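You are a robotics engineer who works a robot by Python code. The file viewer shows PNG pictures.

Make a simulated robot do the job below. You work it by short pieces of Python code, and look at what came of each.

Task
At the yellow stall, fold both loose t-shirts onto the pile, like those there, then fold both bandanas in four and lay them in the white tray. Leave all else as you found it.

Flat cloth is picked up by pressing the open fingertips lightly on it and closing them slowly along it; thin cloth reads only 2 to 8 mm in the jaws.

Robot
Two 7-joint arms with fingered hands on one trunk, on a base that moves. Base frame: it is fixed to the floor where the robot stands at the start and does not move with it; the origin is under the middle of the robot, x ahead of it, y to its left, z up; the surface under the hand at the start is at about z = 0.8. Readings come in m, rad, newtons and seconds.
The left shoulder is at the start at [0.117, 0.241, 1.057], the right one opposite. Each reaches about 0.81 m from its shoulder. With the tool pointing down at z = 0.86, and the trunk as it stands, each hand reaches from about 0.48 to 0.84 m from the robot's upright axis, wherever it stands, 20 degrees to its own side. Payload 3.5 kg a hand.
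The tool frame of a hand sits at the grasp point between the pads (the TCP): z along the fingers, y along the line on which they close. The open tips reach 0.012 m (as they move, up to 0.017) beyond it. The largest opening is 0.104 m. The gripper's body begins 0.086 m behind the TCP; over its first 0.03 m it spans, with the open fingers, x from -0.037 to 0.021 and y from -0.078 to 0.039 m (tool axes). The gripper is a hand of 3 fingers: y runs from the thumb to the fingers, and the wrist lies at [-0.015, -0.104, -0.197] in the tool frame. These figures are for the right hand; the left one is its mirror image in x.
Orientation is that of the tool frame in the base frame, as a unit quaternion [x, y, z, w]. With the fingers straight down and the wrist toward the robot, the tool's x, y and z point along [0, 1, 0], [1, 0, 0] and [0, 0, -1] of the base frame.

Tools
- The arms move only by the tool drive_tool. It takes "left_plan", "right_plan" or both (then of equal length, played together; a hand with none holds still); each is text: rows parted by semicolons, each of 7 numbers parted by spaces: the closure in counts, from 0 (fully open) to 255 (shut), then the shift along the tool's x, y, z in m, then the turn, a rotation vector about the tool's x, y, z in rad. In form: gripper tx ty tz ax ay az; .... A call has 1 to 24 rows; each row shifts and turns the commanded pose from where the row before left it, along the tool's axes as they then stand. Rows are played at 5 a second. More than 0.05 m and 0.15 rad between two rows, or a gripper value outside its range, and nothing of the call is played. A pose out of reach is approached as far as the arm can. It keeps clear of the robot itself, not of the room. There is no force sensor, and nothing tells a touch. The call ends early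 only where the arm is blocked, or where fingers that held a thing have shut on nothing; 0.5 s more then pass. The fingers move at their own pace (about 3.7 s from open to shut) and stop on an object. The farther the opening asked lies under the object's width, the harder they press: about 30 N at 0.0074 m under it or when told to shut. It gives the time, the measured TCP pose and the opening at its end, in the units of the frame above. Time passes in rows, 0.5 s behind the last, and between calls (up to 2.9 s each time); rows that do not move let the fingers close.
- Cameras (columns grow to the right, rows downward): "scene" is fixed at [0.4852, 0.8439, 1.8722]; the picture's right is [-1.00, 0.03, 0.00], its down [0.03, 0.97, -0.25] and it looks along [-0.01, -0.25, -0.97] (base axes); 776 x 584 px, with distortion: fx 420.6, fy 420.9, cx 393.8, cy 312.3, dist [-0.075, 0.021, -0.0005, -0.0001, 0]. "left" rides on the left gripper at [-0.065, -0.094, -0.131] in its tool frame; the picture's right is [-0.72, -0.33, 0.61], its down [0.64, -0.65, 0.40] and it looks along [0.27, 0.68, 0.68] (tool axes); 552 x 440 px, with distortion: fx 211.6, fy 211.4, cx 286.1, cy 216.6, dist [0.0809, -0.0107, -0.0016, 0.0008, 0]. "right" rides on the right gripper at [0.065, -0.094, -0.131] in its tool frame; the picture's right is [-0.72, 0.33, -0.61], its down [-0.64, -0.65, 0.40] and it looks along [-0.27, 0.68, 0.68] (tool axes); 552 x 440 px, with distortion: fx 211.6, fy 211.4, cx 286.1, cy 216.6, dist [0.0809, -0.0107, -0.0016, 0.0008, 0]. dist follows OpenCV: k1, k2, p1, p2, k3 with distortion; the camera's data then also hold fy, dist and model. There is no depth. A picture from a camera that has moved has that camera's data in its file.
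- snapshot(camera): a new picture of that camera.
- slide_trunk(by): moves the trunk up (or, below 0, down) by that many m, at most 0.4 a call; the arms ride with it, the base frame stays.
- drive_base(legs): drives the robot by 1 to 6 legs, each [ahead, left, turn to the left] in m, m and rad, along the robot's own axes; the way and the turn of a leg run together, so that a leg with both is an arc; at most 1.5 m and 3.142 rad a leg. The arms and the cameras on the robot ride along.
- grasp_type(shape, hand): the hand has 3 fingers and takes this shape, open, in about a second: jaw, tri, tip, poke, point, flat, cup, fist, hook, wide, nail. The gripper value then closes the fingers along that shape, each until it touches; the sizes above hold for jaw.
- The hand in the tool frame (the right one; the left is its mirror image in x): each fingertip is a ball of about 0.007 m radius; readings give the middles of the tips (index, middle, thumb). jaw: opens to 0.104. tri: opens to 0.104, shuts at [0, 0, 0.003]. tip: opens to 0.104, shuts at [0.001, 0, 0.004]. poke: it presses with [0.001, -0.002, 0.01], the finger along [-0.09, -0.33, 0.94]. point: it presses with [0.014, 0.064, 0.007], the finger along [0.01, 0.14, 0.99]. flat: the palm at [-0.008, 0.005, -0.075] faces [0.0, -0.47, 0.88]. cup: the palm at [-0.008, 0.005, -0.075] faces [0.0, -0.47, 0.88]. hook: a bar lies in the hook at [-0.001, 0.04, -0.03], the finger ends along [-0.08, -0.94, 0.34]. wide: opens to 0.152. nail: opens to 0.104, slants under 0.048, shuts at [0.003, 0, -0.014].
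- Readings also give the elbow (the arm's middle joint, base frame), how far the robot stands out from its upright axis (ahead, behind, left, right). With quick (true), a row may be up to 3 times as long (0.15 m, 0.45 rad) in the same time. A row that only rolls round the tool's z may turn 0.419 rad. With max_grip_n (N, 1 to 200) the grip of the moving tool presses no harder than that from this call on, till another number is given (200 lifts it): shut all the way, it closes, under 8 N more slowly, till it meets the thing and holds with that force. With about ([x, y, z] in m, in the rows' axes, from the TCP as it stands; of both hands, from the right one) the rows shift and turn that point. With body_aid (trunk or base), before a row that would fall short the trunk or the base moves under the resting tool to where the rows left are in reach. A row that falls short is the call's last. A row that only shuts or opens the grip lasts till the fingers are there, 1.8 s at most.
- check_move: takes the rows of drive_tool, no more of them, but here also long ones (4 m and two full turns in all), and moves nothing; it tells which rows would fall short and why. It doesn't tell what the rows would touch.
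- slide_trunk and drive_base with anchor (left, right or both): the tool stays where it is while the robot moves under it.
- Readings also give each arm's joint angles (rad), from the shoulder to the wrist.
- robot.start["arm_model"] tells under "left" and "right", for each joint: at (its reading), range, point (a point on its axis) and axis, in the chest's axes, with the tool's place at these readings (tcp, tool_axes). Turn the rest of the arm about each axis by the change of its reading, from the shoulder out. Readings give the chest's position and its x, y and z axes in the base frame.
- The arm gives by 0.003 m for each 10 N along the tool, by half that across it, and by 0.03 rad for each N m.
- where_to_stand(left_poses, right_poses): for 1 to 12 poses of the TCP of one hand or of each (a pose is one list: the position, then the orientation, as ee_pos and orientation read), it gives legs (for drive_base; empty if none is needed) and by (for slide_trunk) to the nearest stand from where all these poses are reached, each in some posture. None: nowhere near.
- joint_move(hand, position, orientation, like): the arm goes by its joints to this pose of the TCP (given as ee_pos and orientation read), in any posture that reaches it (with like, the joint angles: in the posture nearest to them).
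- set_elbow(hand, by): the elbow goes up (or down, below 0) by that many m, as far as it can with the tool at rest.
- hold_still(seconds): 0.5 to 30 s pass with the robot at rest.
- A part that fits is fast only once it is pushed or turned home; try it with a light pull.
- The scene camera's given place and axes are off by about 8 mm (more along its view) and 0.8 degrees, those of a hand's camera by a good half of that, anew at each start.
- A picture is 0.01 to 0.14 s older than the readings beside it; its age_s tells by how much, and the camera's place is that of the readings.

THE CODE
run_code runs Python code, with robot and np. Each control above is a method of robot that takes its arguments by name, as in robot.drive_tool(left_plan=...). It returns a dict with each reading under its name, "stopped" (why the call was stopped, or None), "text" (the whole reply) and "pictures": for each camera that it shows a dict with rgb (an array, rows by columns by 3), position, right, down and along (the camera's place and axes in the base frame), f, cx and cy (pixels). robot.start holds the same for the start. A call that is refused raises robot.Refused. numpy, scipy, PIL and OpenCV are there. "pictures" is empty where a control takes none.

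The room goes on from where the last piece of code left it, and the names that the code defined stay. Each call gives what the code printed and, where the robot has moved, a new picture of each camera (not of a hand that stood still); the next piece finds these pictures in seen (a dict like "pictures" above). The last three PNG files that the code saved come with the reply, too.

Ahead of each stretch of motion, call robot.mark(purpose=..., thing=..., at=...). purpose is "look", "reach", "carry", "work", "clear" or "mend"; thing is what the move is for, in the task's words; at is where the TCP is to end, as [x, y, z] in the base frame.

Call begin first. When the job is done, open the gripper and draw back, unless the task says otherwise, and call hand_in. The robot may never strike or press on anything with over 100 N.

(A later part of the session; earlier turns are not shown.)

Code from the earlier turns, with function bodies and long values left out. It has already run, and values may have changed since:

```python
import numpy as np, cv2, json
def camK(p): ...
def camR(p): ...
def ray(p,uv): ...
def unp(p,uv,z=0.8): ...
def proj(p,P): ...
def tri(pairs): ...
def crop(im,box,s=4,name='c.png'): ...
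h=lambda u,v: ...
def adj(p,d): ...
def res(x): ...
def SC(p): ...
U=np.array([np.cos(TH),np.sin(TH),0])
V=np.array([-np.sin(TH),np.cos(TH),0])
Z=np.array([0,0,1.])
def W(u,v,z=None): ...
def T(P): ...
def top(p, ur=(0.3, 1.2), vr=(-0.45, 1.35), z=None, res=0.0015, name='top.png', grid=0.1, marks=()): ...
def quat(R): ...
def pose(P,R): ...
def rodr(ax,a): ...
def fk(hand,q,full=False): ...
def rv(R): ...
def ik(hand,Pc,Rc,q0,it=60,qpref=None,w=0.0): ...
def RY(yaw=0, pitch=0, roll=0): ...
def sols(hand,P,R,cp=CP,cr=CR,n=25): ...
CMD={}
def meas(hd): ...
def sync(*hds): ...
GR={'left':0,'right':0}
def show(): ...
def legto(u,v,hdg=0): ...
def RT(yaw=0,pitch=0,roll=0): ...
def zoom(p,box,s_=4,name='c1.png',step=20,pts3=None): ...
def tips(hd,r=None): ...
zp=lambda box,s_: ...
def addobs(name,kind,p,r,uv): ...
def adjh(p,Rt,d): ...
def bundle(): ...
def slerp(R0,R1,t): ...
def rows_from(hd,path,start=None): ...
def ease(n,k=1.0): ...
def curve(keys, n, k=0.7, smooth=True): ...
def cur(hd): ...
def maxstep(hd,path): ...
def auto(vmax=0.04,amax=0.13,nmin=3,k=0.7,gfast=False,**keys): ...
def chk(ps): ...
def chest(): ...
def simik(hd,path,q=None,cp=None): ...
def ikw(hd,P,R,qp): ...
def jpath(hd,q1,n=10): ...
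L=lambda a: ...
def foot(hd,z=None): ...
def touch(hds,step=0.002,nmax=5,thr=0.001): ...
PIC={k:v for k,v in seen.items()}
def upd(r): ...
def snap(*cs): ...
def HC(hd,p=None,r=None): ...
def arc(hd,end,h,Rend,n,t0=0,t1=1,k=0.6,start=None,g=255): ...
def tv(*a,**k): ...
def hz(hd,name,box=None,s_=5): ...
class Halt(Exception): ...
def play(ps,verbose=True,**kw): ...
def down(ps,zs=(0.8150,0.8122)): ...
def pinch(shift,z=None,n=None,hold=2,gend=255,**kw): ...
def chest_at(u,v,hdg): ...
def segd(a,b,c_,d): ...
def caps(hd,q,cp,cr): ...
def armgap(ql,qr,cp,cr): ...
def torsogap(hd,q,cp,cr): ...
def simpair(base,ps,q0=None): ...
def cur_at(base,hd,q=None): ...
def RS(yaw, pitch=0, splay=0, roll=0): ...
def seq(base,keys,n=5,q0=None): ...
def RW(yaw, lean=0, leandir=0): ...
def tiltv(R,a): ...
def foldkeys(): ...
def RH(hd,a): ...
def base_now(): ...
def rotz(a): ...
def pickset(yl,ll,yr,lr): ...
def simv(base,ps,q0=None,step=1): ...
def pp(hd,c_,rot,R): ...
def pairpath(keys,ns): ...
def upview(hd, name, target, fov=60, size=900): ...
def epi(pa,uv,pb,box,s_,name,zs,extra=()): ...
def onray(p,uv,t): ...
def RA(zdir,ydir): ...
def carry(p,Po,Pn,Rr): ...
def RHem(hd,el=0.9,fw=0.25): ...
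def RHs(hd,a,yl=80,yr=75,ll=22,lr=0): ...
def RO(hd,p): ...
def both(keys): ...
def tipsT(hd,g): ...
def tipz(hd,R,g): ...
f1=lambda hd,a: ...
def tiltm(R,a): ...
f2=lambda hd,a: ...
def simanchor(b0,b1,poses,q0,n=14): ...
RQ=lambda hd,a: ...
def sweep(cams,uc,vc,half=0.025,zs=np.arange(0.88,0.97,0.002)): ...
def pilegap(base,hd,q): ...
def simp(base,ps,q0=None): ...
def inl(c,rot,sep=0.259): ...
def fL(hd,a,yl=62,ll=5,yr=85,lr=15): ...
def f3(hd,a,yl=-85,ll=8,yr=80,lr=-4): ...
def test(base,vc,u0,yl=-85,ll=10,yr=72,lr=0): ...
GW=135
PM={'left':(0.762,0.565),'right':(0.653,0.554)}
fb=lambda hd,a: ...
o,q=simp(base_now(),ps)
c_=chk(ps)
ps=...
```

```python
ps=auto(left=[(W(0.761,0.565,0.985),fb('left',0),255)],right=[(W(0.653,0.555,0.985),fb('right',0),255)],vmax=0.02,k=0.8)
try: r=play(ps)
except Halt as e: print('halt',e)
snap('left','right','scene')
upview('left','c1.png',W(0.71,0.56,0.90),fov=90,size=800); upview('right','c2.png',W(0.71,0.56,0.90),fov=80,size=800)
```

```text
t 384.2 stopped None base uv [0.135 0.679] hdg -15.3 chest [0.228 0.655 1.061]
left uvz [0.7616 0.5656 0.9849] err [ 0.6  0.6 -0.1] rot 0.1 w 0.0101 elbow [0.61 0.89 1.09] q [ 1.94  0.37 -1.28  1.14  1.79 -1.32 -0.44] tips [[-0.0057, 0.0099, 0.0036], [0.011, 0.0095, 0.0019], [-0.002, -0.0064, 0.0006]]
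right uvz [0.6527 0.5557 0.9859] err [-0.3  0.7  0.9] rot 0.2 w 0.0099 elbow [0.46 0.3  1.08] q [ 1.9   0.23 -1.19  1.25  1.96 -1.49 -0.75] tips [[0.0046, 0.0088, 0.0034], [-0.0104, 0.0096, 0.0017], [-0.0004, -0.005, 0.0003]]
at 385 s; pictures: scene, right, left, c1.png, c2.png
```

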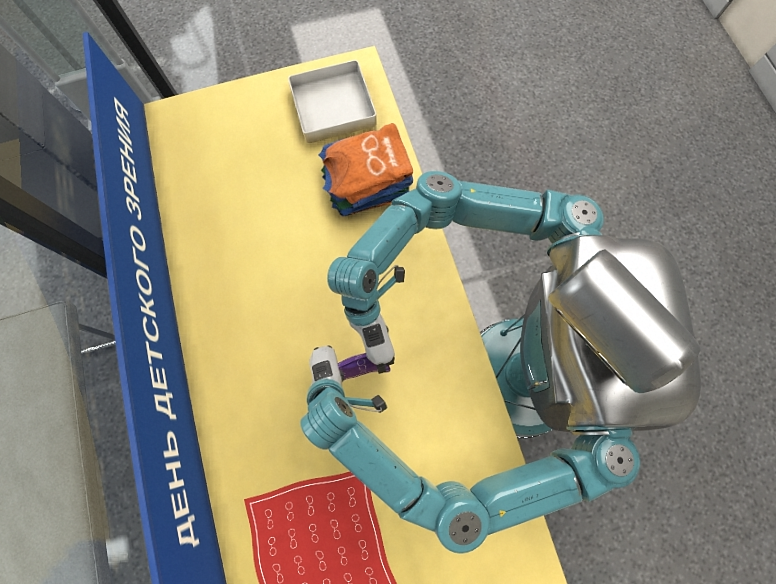

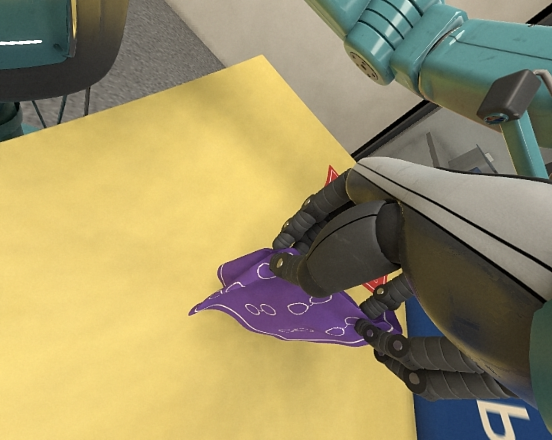

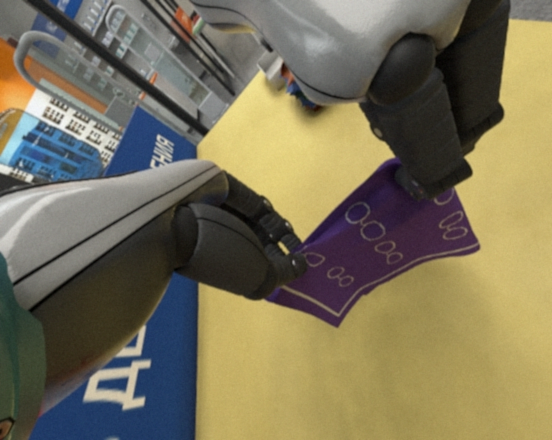

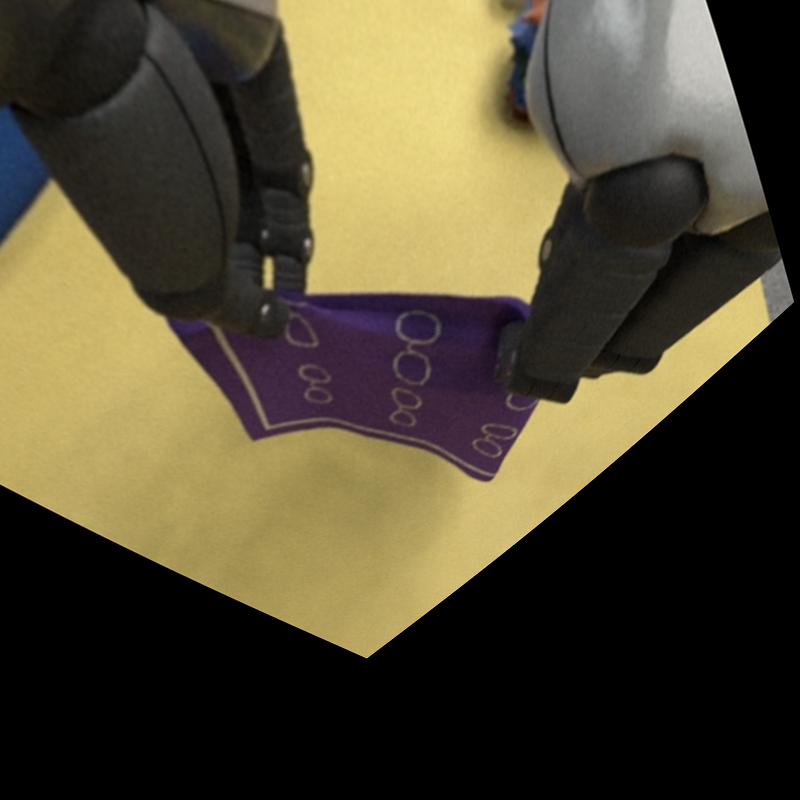

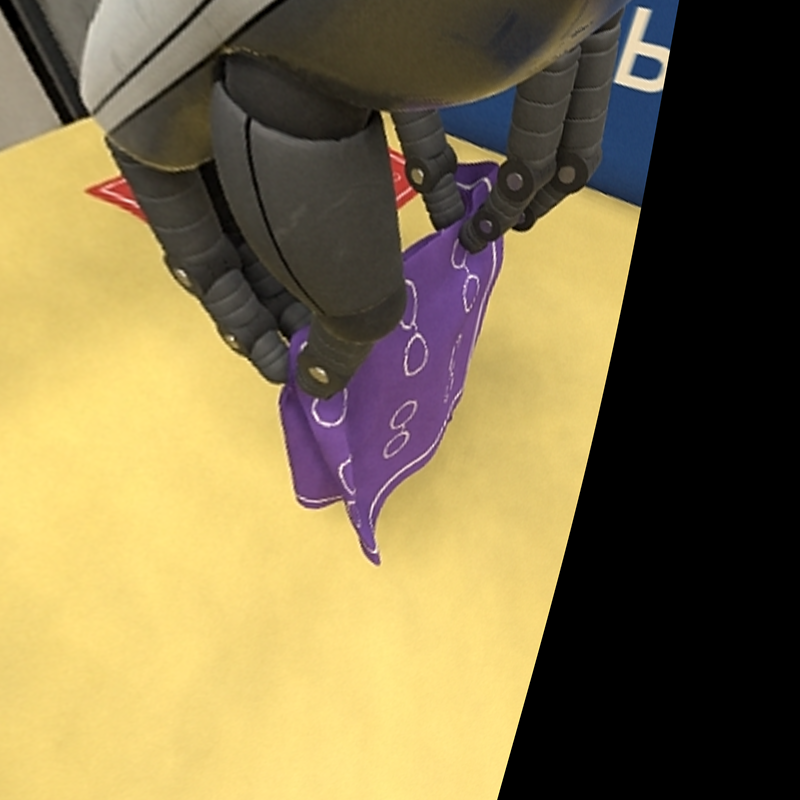

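```python
robot.mark(purpose='carry',thing='purple bandana',at=L(W(0.627,-0.30,0.83)))
ps=auto(left=[(W(0.762,0.562,1.11),f3('left',0,-88,0,90,0),255)],right=[(W(0.653,0.558,1.11),f3('right',0,-88,0,90,0),255)],vmax=0.035)
r=play(ps,verbose=False)
r=upd(robot.drive_base(legs=[legto(0.0,-0.11,-15)])); sync(); show()
snap('left','right','scene')
upview('left','c1.png',W(0.58,-0.24,0.85),fov=90,size=800); upview('right','c2.png',W(0.58,-0.24,0.85),fov=80,size=800)
```

```text
t 390.5 stopped None base uv [-0.    -0.113] hdg -13.9 chest [ 0.096 -0.136  1.061]
left uvz [ 0.6325 -0.2152  1.1098] err [0. 0. 0.] rot 0.0 w 0.0101 elbow [0.45 0.04 1.17] q [ 2.19  0.14 -1.18  0.65  1.84 -1.59 -0.6 ] tips [[-0.0057, 0.0099, 0.0036], [0.011, 0.0095, 0.0019], [-0.002, -0.0064, 0.0006]]
right uvz [ 0.5234 -0.2214  1.1107] err [0. 0. 0.] rot 0.0 w 0.0099 elbow [ 0.33 -0.44  1.16] q [ 2.14  0.06 -1.08  0.88  2.02 -1.73 -0.78] tips [[0.0046, 0.0088, 0.0034], [-0.0104, 0.0096, 0.0017], [-0.0004, -0.005, 0.0003]]
at 391 s; pictures: scene, right, left, c1.png, c2.png
```

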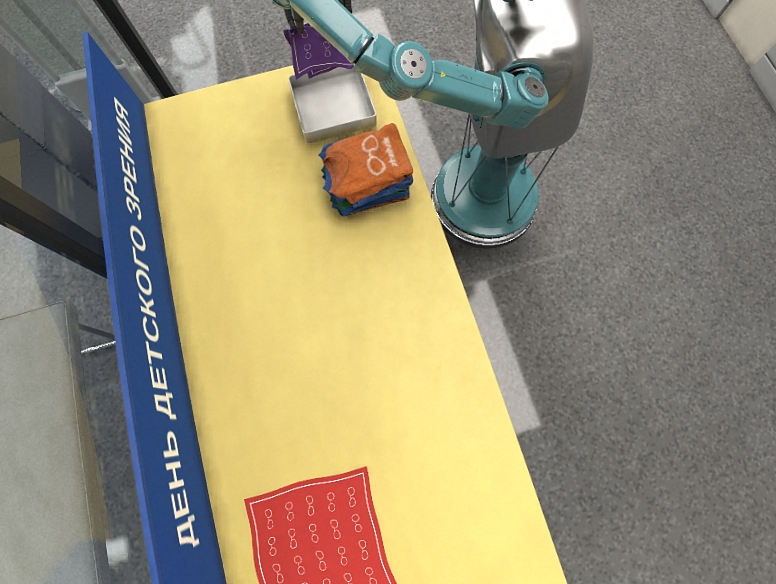

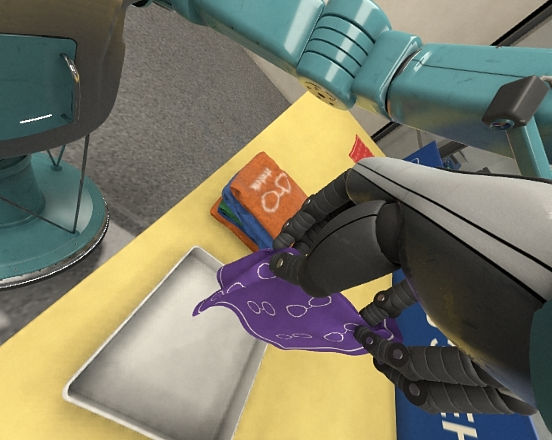

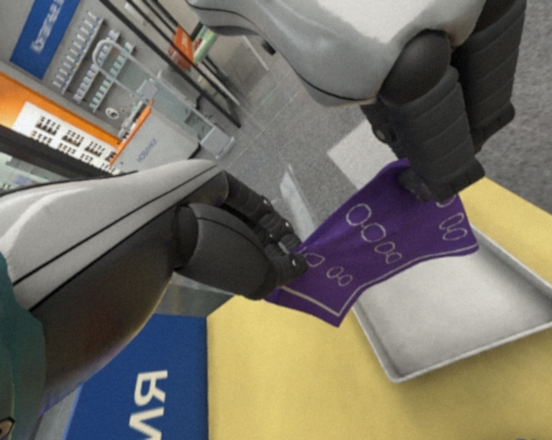

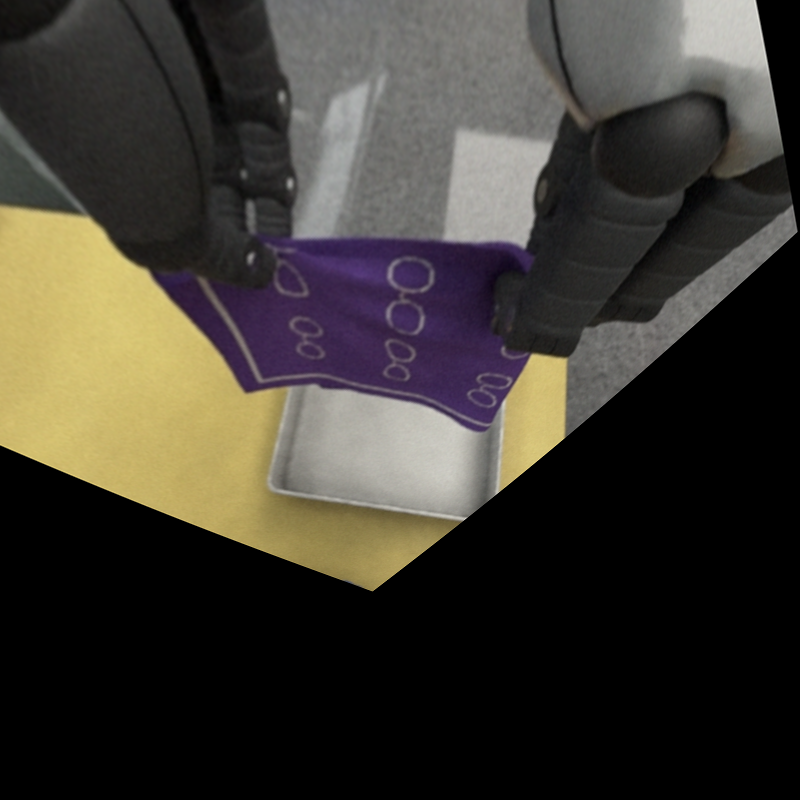

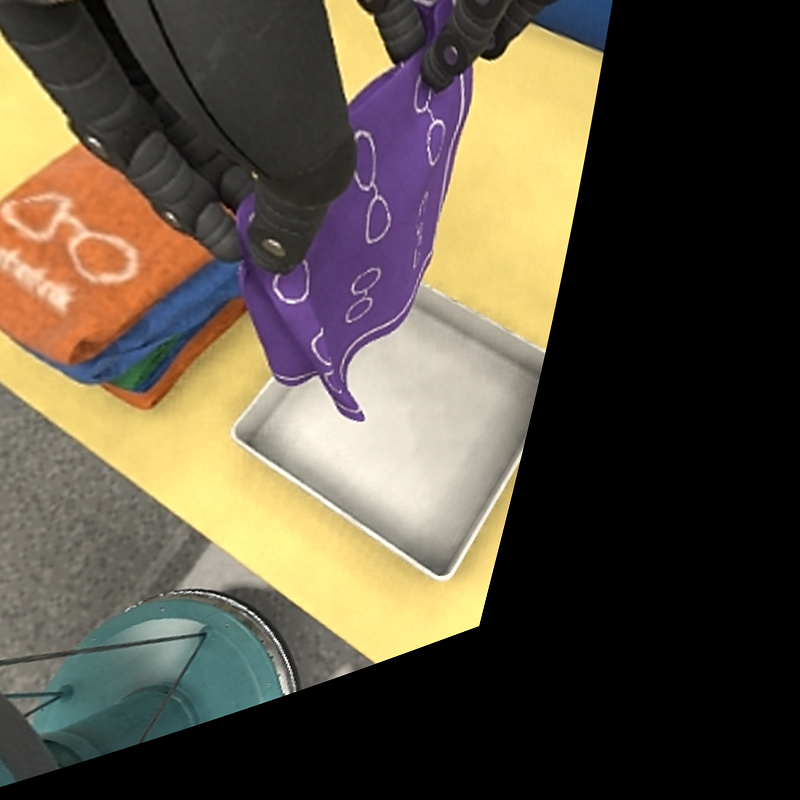

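```python
pr=HC('right'); pl=HC('left'); sc=SC(PIC['scene'])
for n_,prs in dict(nearL=[(pr,(196,246)),(sc,(376,116))],nearR=[(pr,(63,395)),(sc,(357,61))],farL=[(pl,(395,383)),(sc,(303,134))],c_far=[(pl,(338,326)),(sc,(296,79))],c_near=[(pl,(478,252)),(pr,(221,284))],c_near2=[(pl,(478,252)),(sc,(353,68))]).items():
    X,e=tri(prs);print(n_,T(X).round(3),np.round(e,4))
for p,uv in((pr,(196,246)),(pr,(63,395)),(pl,(395,383)),(sc,(289,76))): print(T(unp(p,uv,0.853)).round(3))
print([T(unp(pr,(193,314),z_)).round(3) for z_ in(0.965,0.975,0.985)])
zoom(sc,(270,0,400,150),7,'c1.png',step=10)
```

```text
nearL [ 0.476 -0.135  0.847] [0.0012 0.0012]
nearR [ 0.477 -0.351  0.847] [0.002 0.002]
farL [ 0.691 -0.132  0.849] [0.0024 0.0024]
c_far [ 0.67  -0.187  0.994] [0.0001 0.0001]
c_near [ 0.522 -0.202  0.957] [0.0092 0.0092]
c_near2 [ 0.518 -0.191  0.982] [0.0009 0.0009]
[ 0.477 -0.138  0.853]
[ 0.479 -0.351  0.853]
[ 0.687 -0.131  0.853]
[ 0.688 -0.348  0.853]
[array([ 0.52 , -0.255,  0.965]), array([ 0.518, -0.257,  0.975]), array([ 0.516, -0.259,  0.985])]
at 391 s; pictures: c1.png
```

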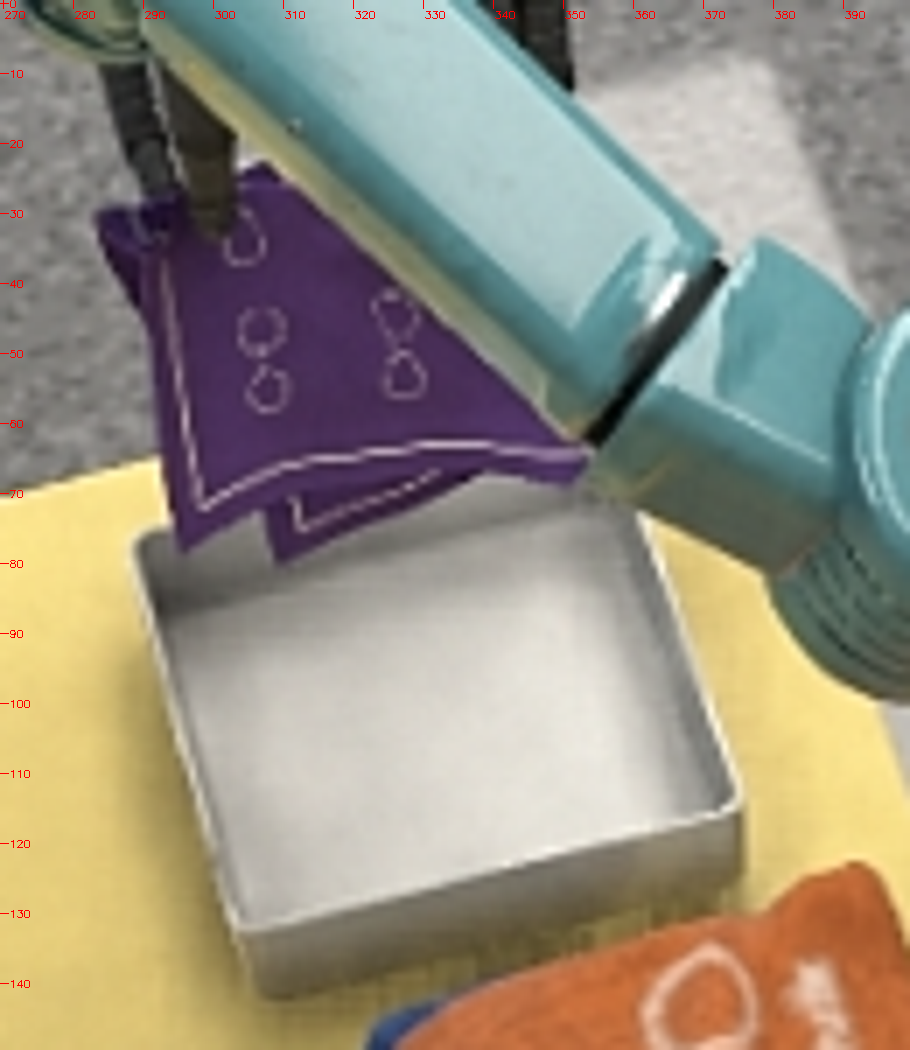

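```python
UT={'left':0.626,'right':0.517}
ft=lambda hd,a:f3(hd,a,-90,0,90,0)
kk=[(-0.115,1.05,0),(-0.088,0.99,0),(-0.10,0.952,0),(-0.19,0.935,-6),(-0.255,0.90,-10),(-0.285,0.86,-8),(-0.297,0.83,-5)]
ps=auto(**{hd:[(W(UT[hd],v_,z_),ft(hd,a_),255) for v_,z_,a_ in kk] for hd in UT},vmax=0.028,k=0.6)
o,q=simp(base_now(),ps); c_=chk(ps);print(o,c_,len(ps['left']))
if 'short' not in c_ and o['pile']>0.012 and o['gap']>0.015:
    r=play(ps); snap('left','right','scene')
    zoom(SC(PIC['scene']),(270,30,400,160),7,'c1.png',step=10)
```

```text
{'eL': 0.0002, 'eR': 0.0003, 'gap': 0.037, 'low': 0.128, 'mar': 0.3, 'tg': 0.142, 'dq': 0.09, 'pile': 0.023} every row is in reach 26
t 398.8 stopped None base uv [-0.    -0.113] hdg -13.9 chest [ 0.096 -0.137  1.061]
left uvz [ 0.6256 -0.298   0.8307] err [-0.4 -1.   0.7] rot 0.2 w 0.0101 elbow [0.46 0.   1.02] q [ 1.72  0.04 -1.33  0.8   1.64 -1.18 -0.64] tips [[-0.0062, 0.0089, 0.0027], [0.011, 0.0095, 0.0019], [-0.0018, -0.007, 0.0009]]
right uvz [ 0.5174 -0.2978  0.8299] err [ 0.4 -0.8 -0.1] rot 0.3 w 0.0097 elbow [ 0.29 -0.56  1.03] q [ 1.74  0.52 -1.53  1.42  2.11 -1.13 -1.08] tips [[0.0046, 0.0088, 0.0034], [-0.0104, 0.0096, 0.0017], [0.0014, -0.006, 0.001]]
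at 399 s; pictures: scene, right, left, c1.png
```

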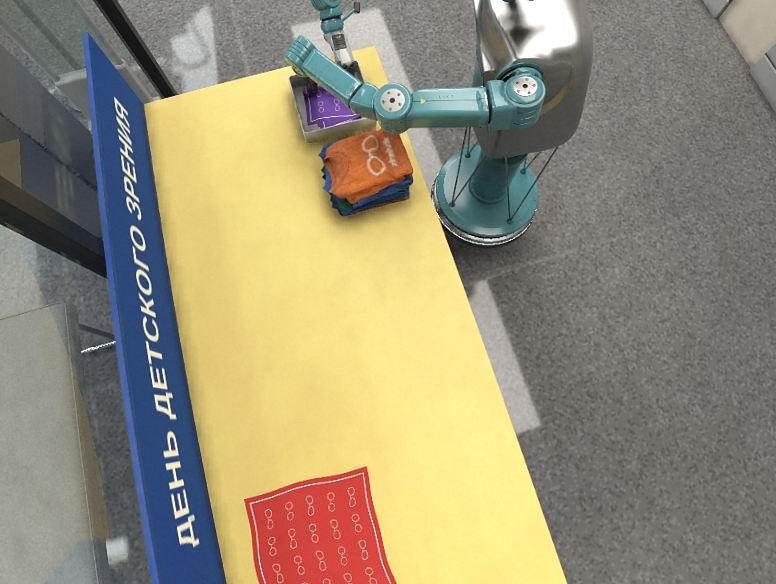

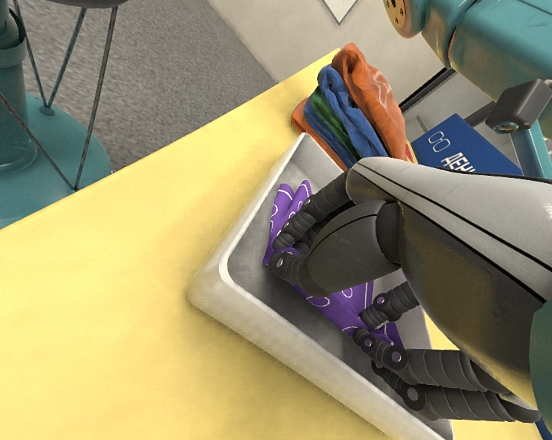

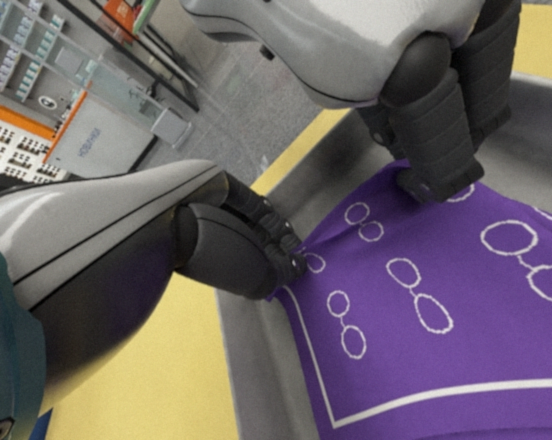

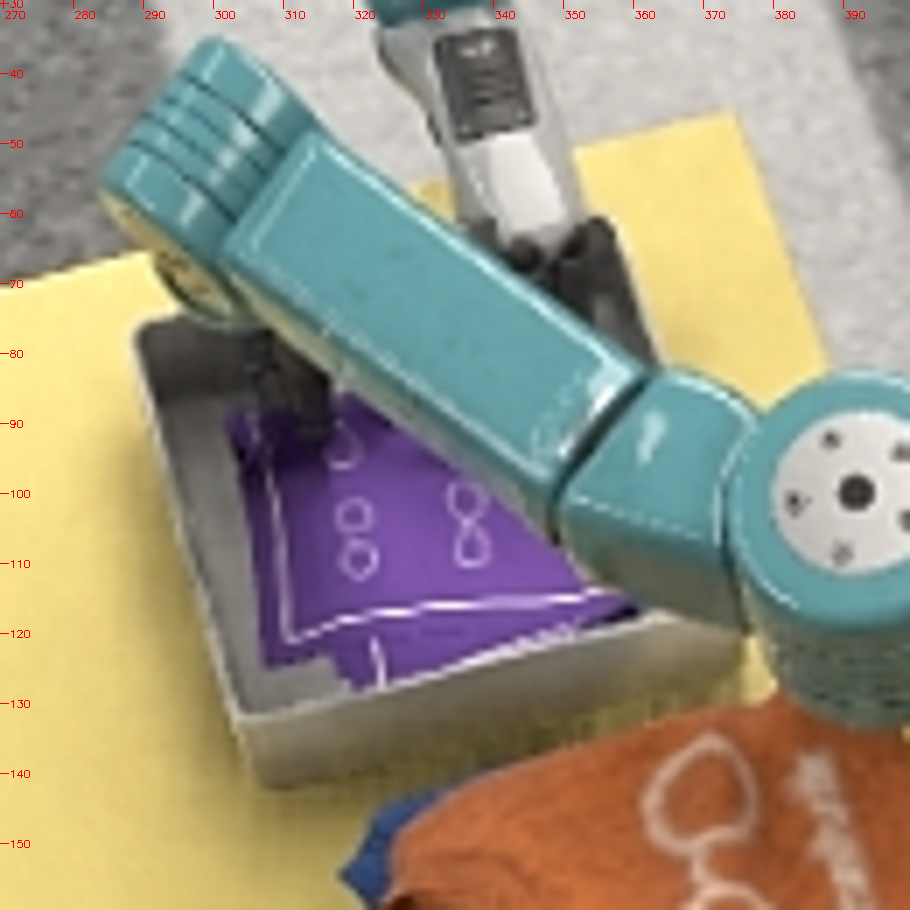

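```python
robot.mark(purpose='clear',thing='purple bandana',at=L(W(0.626,-0.29,0.96)))
ps={}
for hd in UT:
    P,R=CMD[hd]; P1_=W(UT[hd],-0.298,0.823); p=[(P+(P1_-P)*0.5,ft(hd,-4),255),(P1_,ft(hd,-3),255)]
    for i in range(1,5): p.append((P1_,ft(hd,-3+0.5*i),255-15*i))
    p+=curve([p[-1],(W(UT[hd],-0.304,0.838),ft(hd,0),195),(W(UT[hd],-0.322,0.872),ft(hd,0),195),(W(UT[hd],-0.31,0.93),ft(hd,0),195),(W(UT[hd],-0.27,1.0),ft(hd,0),195)],12,k=0.6)
    ps[hd]=p
o,q=simp(base_now(),ps); c_=chk(ps);print(o,c_,[maxstep(hd,ps[hd]) for hd in ps])
if 'short' not in c_ and o['gap']>0.015:
    r=play(ps); snap('left','right','scene')
    tv((0.44,0.73),(-0.39,-0.09),0.0004,z=0.812,name='c1.png'); tv((0.44,0.73),(-0.39,-0.09),0.0004,z=0.812,cam='right',name='c2.png'); tv((0.44,0.73),(-0.39,-0.09),0.0004,z=0.812,cam='left',name='c3.png')
```

```text
{'eL': 0.0003, 'eR': 0.0002, 'gap': 0.037, 'low': 0.124, 'mar': 0.4, 'tg': 0.176, 'dq': 0.06, 'pile': 0.029} every row is in reach [(np.float64(0.022244328821013466), np.float64(0.017453292519941554)), (np.float64(0.022244328821013466), np.float64(0.017453292519954276))]
t 402.9 stopped None base uv [-0.    -0.113] hdg -13.9 chest [ 0.097 -0.137  1.06 ]
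left uvz [ 0.6257 -0.2708  1.0005] err [-0.3 -0.8  0.5] rot 0.3 w 0.0251 elbow [0.47 0.03 1.1 ] q [ 1.96  0.13 -1.18  0.86  1.74 -1.4  -0.57] tips [[-0.0056, 0.0189, 0.0031], [0.0115, 0.0196, 0.004], [0.0002, -0.0199, 0.0041]]
right uvz [ 0.5165 -0.2706  1.0002] err [-0.5 -0.6  0.2] rot 0.3 w 0.0251 elbow [ 0.31 -0.53  1.12] q [ 2.08  0.39 -1.46  1.31  2.22 -1.38 -0.85] tips [[0.0064, 0.0194, 0.0042], [-0.0118, 0.0187, 0.0044], [0.0003, -0.0212, 0.0029]]
at 403 s; pictures: scene, right, left, c1.png, c2.png, c3.png
```

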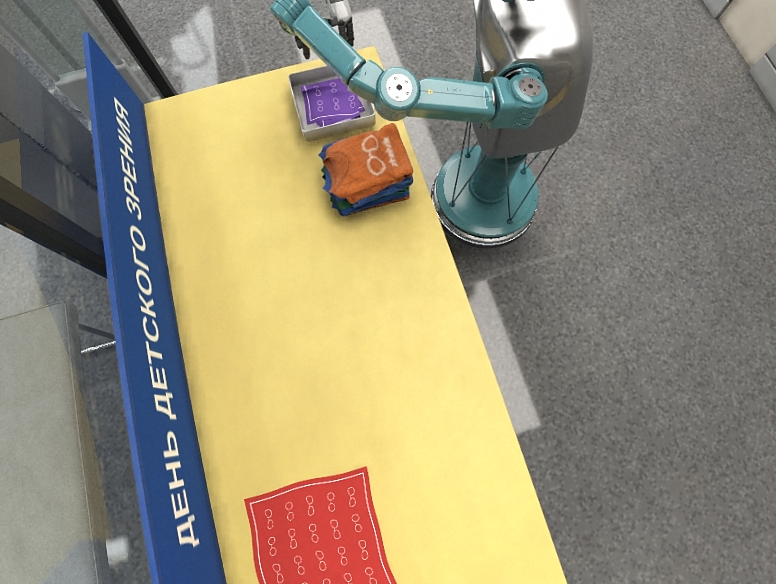

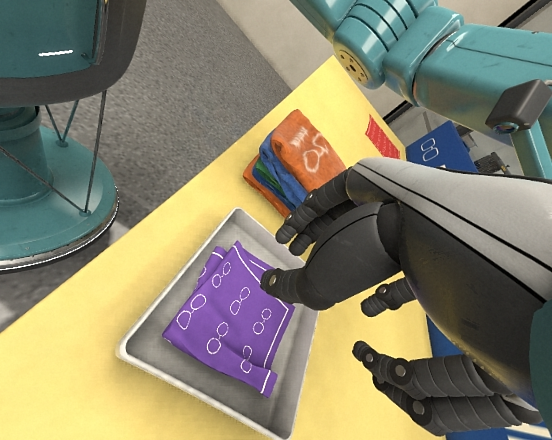

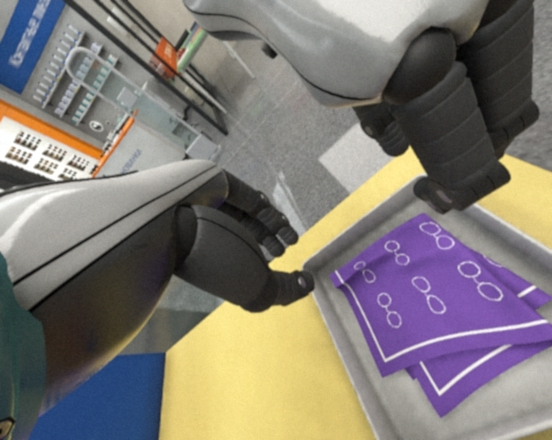

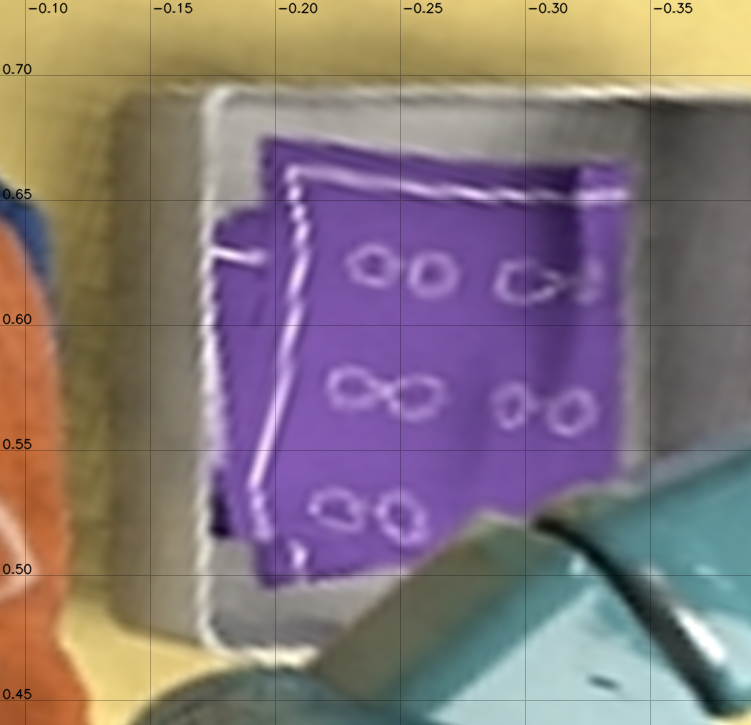

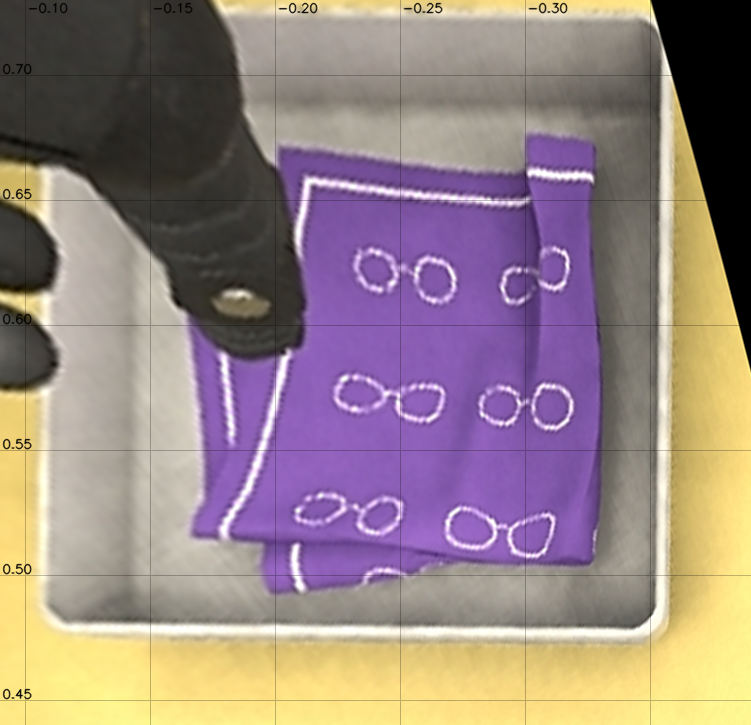

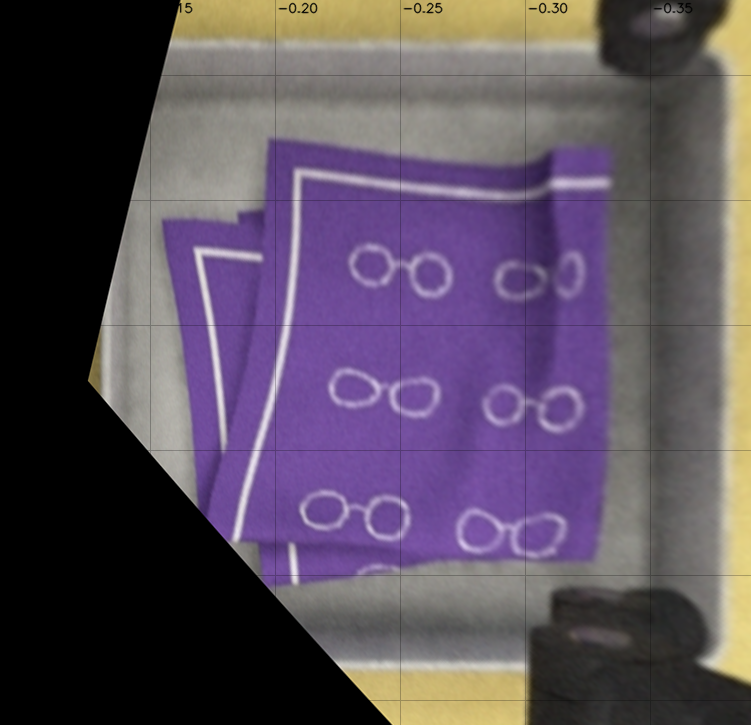

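```python
pr=HC('right'); pl=HC('left'); sc=SC(PIC['scene'])
for n_,prs in dict(A=[(pl,(382,377)),(sc,(307.5,124.3))],loop=[(pl,(331,276)),(pr,(268,398))],nearD=[(pl,(550,299)),(pr,(217,246))]).items():
    X,e=tri(prs);print(n_,T(X).round(3),np.round(e,4))
Rn=ft('left',8); off=(tipsT('left',195)@Rn.T); print(T(off).round(4))
tgt=lambda u_,v_,z_:W(u_,v_,z_)-off[2]
ps=auto(left=[(tgt(0.652,-0.228,0.88),Rn,195),(tgt(0.654,-0.226,0.824),Rn,195)],vmax=0.03,k=0.9)
ps['right']=[cur('right')]*len(ps['left'])
o,q=simp(base_now(),ps); del ps['right']; c_=chk(ps);print(o,c_,len(ps['left']))
if 'short' not in c_ and o['gap']>0.012 and o['pile']>0.01:
    robot.mark(purpose='mend',thing='purple bandana, top corner',at=L(tgt(0.648,-0.203,0.815)))
    r=play(ps); snap('left','right')
    zoom(HC('left'),(200,150,500,440),3,'c1.png',pts3=np.r_[tips('left'),foot('left',0.809)])
```

```text
A [ 0.674 -0.197  0.809] [0.0011 0.0011]
loop [ 0.667 -0.328  0.817] [0.0012 0.0012]
nearD [ 0.496 -0.195  0.807] [0.0009 0.0009]
[[-0.0062 -0.0203 -0.0014]
 [ 0.0113 -0.0202 -0.0012]
 [-0.      0.0193 -0.0057]]
{'eL': 0.0003, 'eR': 0.0, 'gap': 0.039, 'low': 0.122, 'mar': 0.54, 'tg': 0.182, 'dq': 0.07, 'pile': 0.008} every row is in reach 9
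at 403 s; pictures: scene
```

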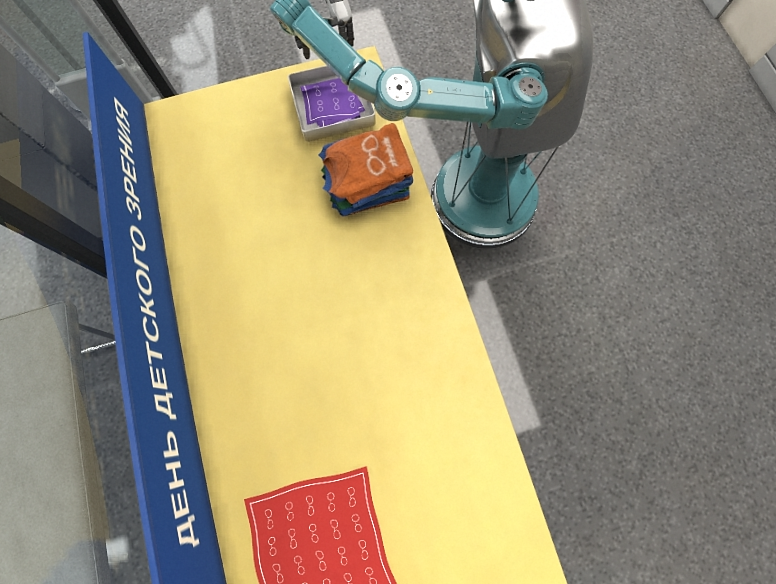

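```python
Rn=ft('left',-12); off=(tipsT('left',195)@Rn.T); print(T(off).round(4))
tgt=lambda u_,v_,z_:W(u_,v_,z_)-off[0]
ps=auto(left=[(tgt(0.645,-0.250,0.88),Rn,195),(tgt(0.647,-0.250,0.826),Rn,195)],vmax=0.03,k=0.9)
pt={'left':ps['left']+curve([ps['left'][-1],(tgt(0.645,-0.228,0.812),Rn,195)],3)}; pt['right']=[cur('right')]*len(pt['left'])
o,q=simp(base_now(),pt); c_=chk(ps);print(o,c_,len(ps['left']))
if 'short' not in c_ and o['gap']>0.012 and o['pile']>0.015:
    robot.mark(purpose='mend',thing='purple bandana, top corner',at=L(tgt(0.645,-0.228,0.815)))
    r=play(ps); snap('left','right')
    zoom(HC('left'),(200,150,500,440),3,'c1.png',pts3=np.r_[tips('left'),foot('left',0.809)])
```

```text
[[-0.0062 -0.0186 -0.0082]
 [ 0.0113 -0.0186 -0.008 ]
 [-0.      0.0201  0.0012]]
{'eL': 0.0003, 'eR': 0.0, 'gap': 0.039, 'low': 0.143, 'mar': 0.5, 'tg': 0.18, 'dq': 0.06, 'pile': 0.04} every row is in reach 9
t 405.1 stopped None base uv [-0.    -0.113] hdg -13.9 chest [ 0.096 -0.137  1.062]
left uvz [ 0.653  -0.2329  0.8347] err [-0.2 -1.5  0.5] rot 0.2 w 0.0251 elbow [0.47 0.02 1.03] q [ 1.74  0.11 -1.32  0.75  1.61 -1.32 -0.72] tips [[-0.0056, 0.0189, 0.0031], [0.0115, 0.0196, 0.004], [0.0002, -0.0199, 0.0041]]
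right uvz [ 0.5166 -0.2706  1.    ] err [-0.4 -0.6  0. ] rot 0.3 w 0.0251 elbow [ 0.31 -0.53  1.13] q [ 2.08  0.39 -1.46  1.31  2.22 -1.38 -0.85] tips [[0.0064, 0.0194, 0.0042], [-0.0118, 0.0187, 0.0044], [0.0003, -0.0212, 0.0029]]
at 405 s; pictures: scene, left, c1.png
```

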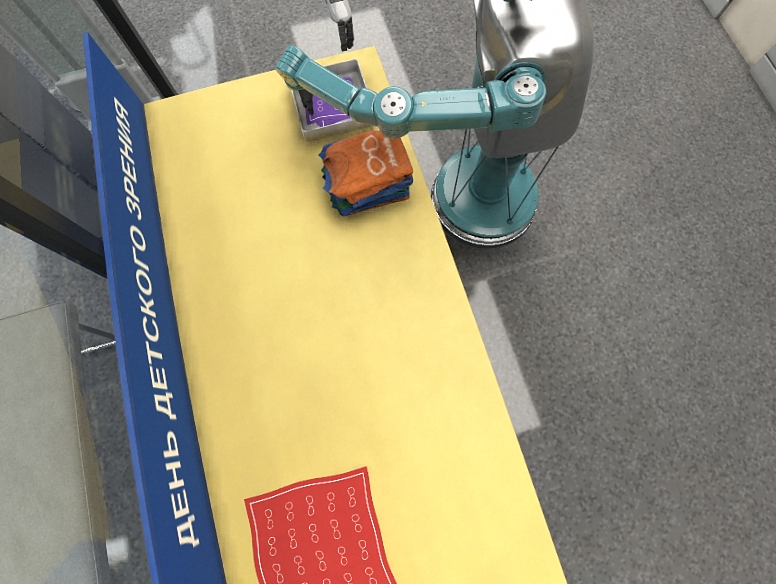

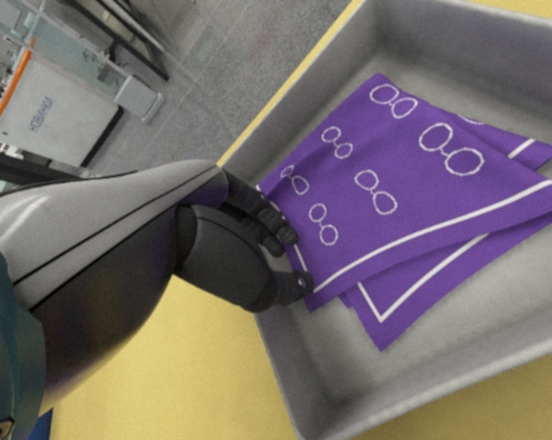

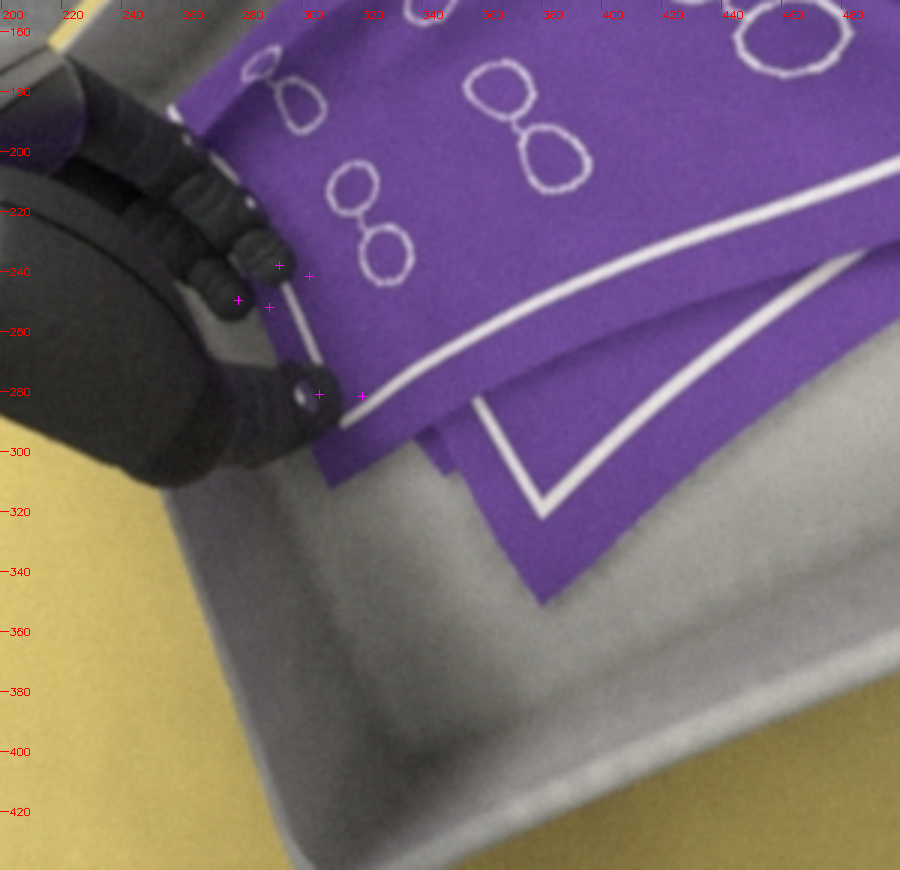

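```python
Rn=f3('left',-12,-90,-4,90,0); off=(tipsT('left',195)@Rn.T); tgt=lambda u_,v_,z_:W(u_,v_,z_)-off[1]
ps={'left':curve([cur('left'),(tgt(0.662,-0.248,0.8155),Rn,195)],3)+[(tgt(0.662,-0.248,0.8135),Rn,195)]}
r=play(ps)
e=meas('left')[0][2]-CMD['left'][0][2]
if e<0.0008: touch(['left'],step=0.0012,nmax=4,thr=0.0008)
print(T(tips('left')).round(4))
```

```text
t 406.4 stopped None base uv [-0.    -0.113] hdg -13.9 chest [ 0.096 -0.137  1.062]
left uvz [ 0.6506 -0.231   0.8231] err [-0.4 -1.4  0.8] rot 0.1 w 0.0251 elbow [0.46 0.01 1.03] q [ 1.73  0.05 -1.3   0.62  1.64 -1.36 -0.78] tips [[-0.0056, 0.0189, 0.0031], [0.0115, 0.0196, 0.004], [0.0002, -0.0199, 0.0041]]
right uvz [ 0.5166 -0.2707  0.9999] err [-0.4 -0.7 -0.1] rot 0.3 w 0.0251 elbow [ 0.31 -0.53  1.13] q [ 2.08  0.39 -1.46  1.31  2.22 -1.38 -0.85] tips [[0.0064, 0.0194, 0.0042], [-0.0118, 0.0187, 0.0044], [0.0003, -0.0212, 0.0029]]
left cmd 0.8211 err 0.9 tips d [[0.0, 0.0, 0.0], [-0.3, -0.7, 0.4], [0.0, 0.0, 0.0]]
[[ 0.6448 -0.249   0.8154]
 [ 0.6615 -0.2484  0.813 ]
 [ 0.6504 -0.2108  0.8221]]
at 407 s; pictures: scene, left
```

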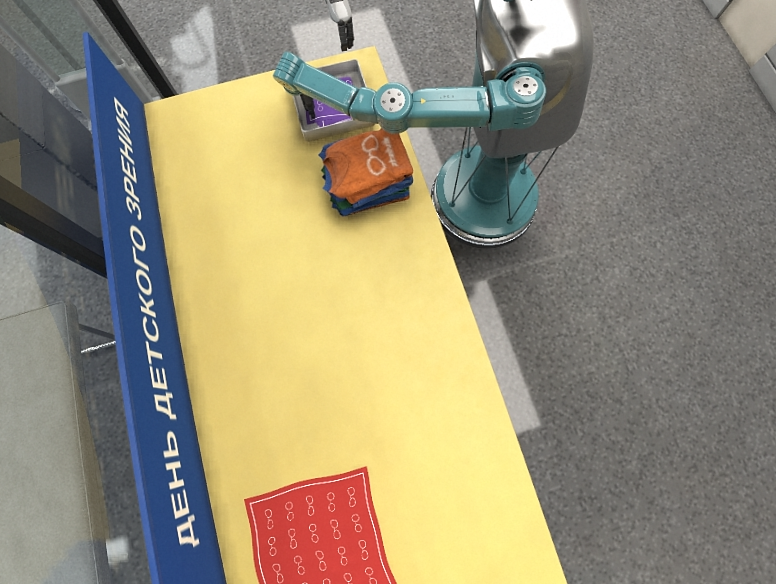

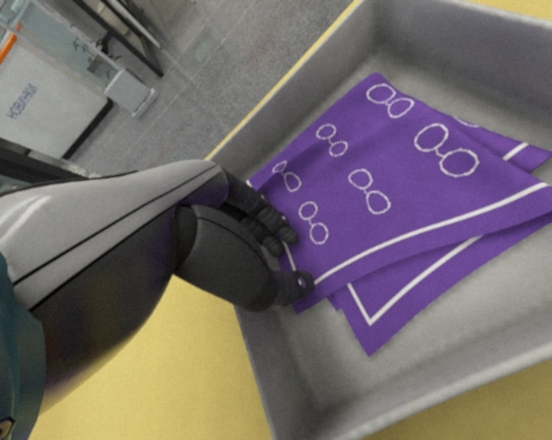

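```python
P,R=CMD['left']; P1_=P-0.002*Z
ps={'left':[(P1_,R,195)]+curve([(P1_,R,195),(P1_-0.007*U+0.022*V,R,195)],6,k=0.5)}
r=play(ps); snap('left')
tv((0.44,0.73),(-0.39,-0.09),0.0004,z=0.81,cam='left',name='c3.png')
```

```text
t 408.8 stopped None base uv [-0.    -0.113] hdg -13.9 chest [ 0.096 -0.137  1.062]
left uvz [ 0.644  -0.2101  0.8215] err [ 0.  -2.5  2.4] rot 0.3 w 0.0251 elbow [0.47 0.05 1.02] q [ 1.71  0.19 -1.34  0.83  1.67 -1.34 -0.7 ] tips [[-0.0056, 0.0189, 0.0031], [0.0112, 0.0189, 0.0044], [0.0002, -0.0211, 0.0034]]
right uvz [ 0.5164 -0.2709  0.9999] err [-0.6 -0.9 -0.1] rot 0.3 w 0.0251 elbow [ 0.31 -0.53  1.13] q [ 2.08  0.39 -1.46  1.31  2.22 -1.38 -0.85] tips [[0.0064, 0.0194, 0.0042], [-0.0118, 0.0187, 0.0044], [0.0003, -0.0212, 0.0029]]
at 409 s; pictures: scene, left, c3.png
```

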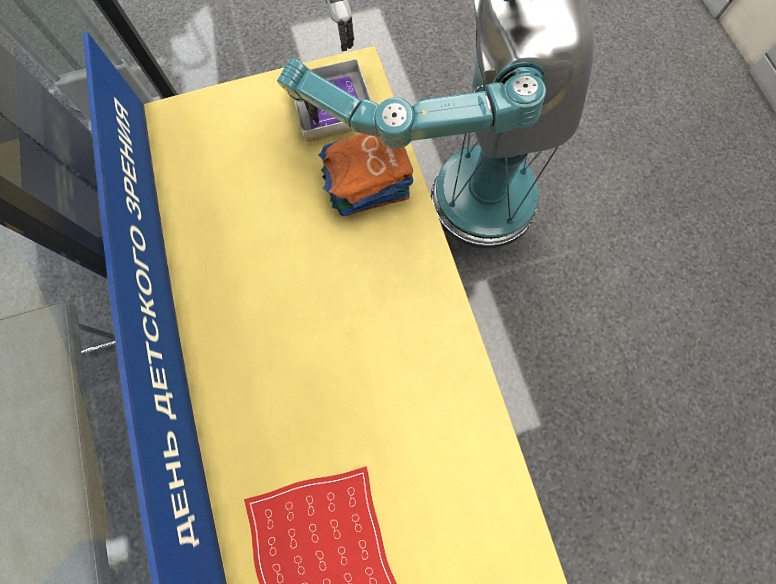

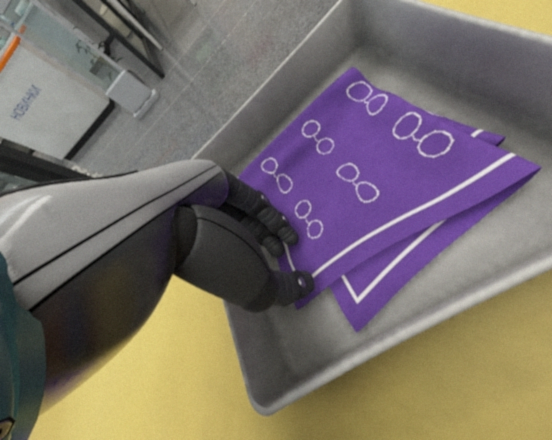

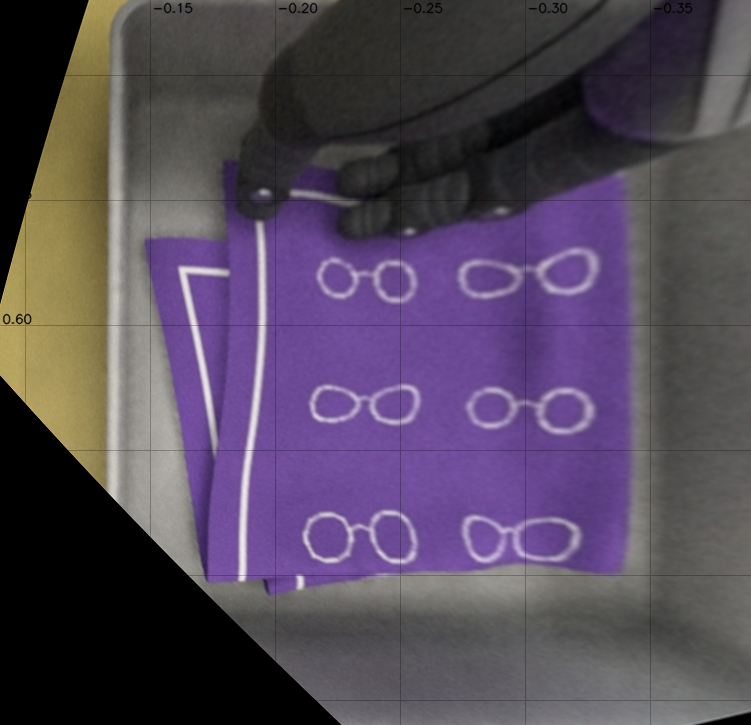

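```python
robot.mark(purpose='clear',thing='purple bandana',at=L(W(0.69,-0.15,1.01)))
P,R=CMD['left']; bh=base_now(); GW=135
def BF(x,y,z): 
    a=np.radians(bh[2]); return W(bh[0]+x*np.cos(a)-y*np.sin(a),bh[1]+x*np.sin(a)+y*np.cos(a),z)
ps={'left':curve([cur('left'),(P+0.03*Z-0.003*U,R,195),(P+0.085*Z-0.005*U,R,190)],5,k=0.4)}
ps['left']+=curve([ps['left'][-1],(W(0.66,-0.19,0.97),RT(-65,0),160),(BF(0.69,0.133,1.01),RT(bh[2],4),GW)],14,k=0.4)
ps['right']=[cur('right')]*2+curve([cur('right'),(W(0.56,-0.36,1.01),RT(45,0),160),(BF(0.69,-0.133,1.01),RT(bh[2],4),GW)],17,k=0.5)
o,q=simp(base_now(),ps); c_=chk(ps);print(o,c_,[maxstep(hd,ps[hd]) for hd in ps])
if 'short' not in c_ and o['gap']>0.015 and o['pile']>0.015 and max(maxstep(hd,ps[hd])[1] for hd in ps)<0.15:
    r=play(ps,verbose=False); tv((0.44,0.73),(-0.39,-0.09),0.0004,z=0.812,name='c1.png')
    robot.mark(purpose='reach',thing='red bandana',at=L(W(0.915,1.065,0.812)))
    r=upd(robot.drive_base(legs=[legto(0.14,0.932,0)])); sync(); show()
    tv((0.70,1.12),(0.72,1.16),0.0006,z=0.804,cam='left',name='c2.png'); tv((0.70,1.12),(0.72,1.16),0.0006,z=0.804,cam='right',name='c3.png')
```

```text
{'eL': 0.0002, 'eR': 0.0003, 'gap': 0.084, 'low': 0.16, 'mar': 0.54, 'tg': 0.196, 'dq': 0.16, 'pile': 0.046} every row is in reach [(np.float64(0.020736511526807666), np.float64(0.12018485250596869)), (np.float64(0.015221053564131138), np.float64(0.13718040208038484))]
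t 418.5 stopped None base uv [0.139 0.948] hdg 0.8 chest [0.235 0.951 1.061]
left uvz [0.8234 1.0934 1.0107] err [0. 0. 0.] rot 0.0 w 0.0481 elbow [0.52 1.31 1.12] q [ 2.06  0.46 -1.41  1.39  1.13 -1.41  0.92] tips [[-0.0066, 0.0308, 0.0045], [0.011, 0.0308, 0.0034], [0.0004, -0.0328, 0.0032]]
right uvz [0.8286 0.828  1.0107] err [0. 0. 0.] rot 0.0 w 0.0477 elbow [0.51 0.61 1.19] q [ 2.37  0.43 -1.92  1.37  1.47 -1.11  0.99] tips [[0.0059, 0.0308, 0.0045], [-0.0119, 0.0305, 0.0041], [-0.0003, -0.032, 0.0033]]
at 419 s; pictures: scene, right, left, c1.png, c2.png, c3.png
```

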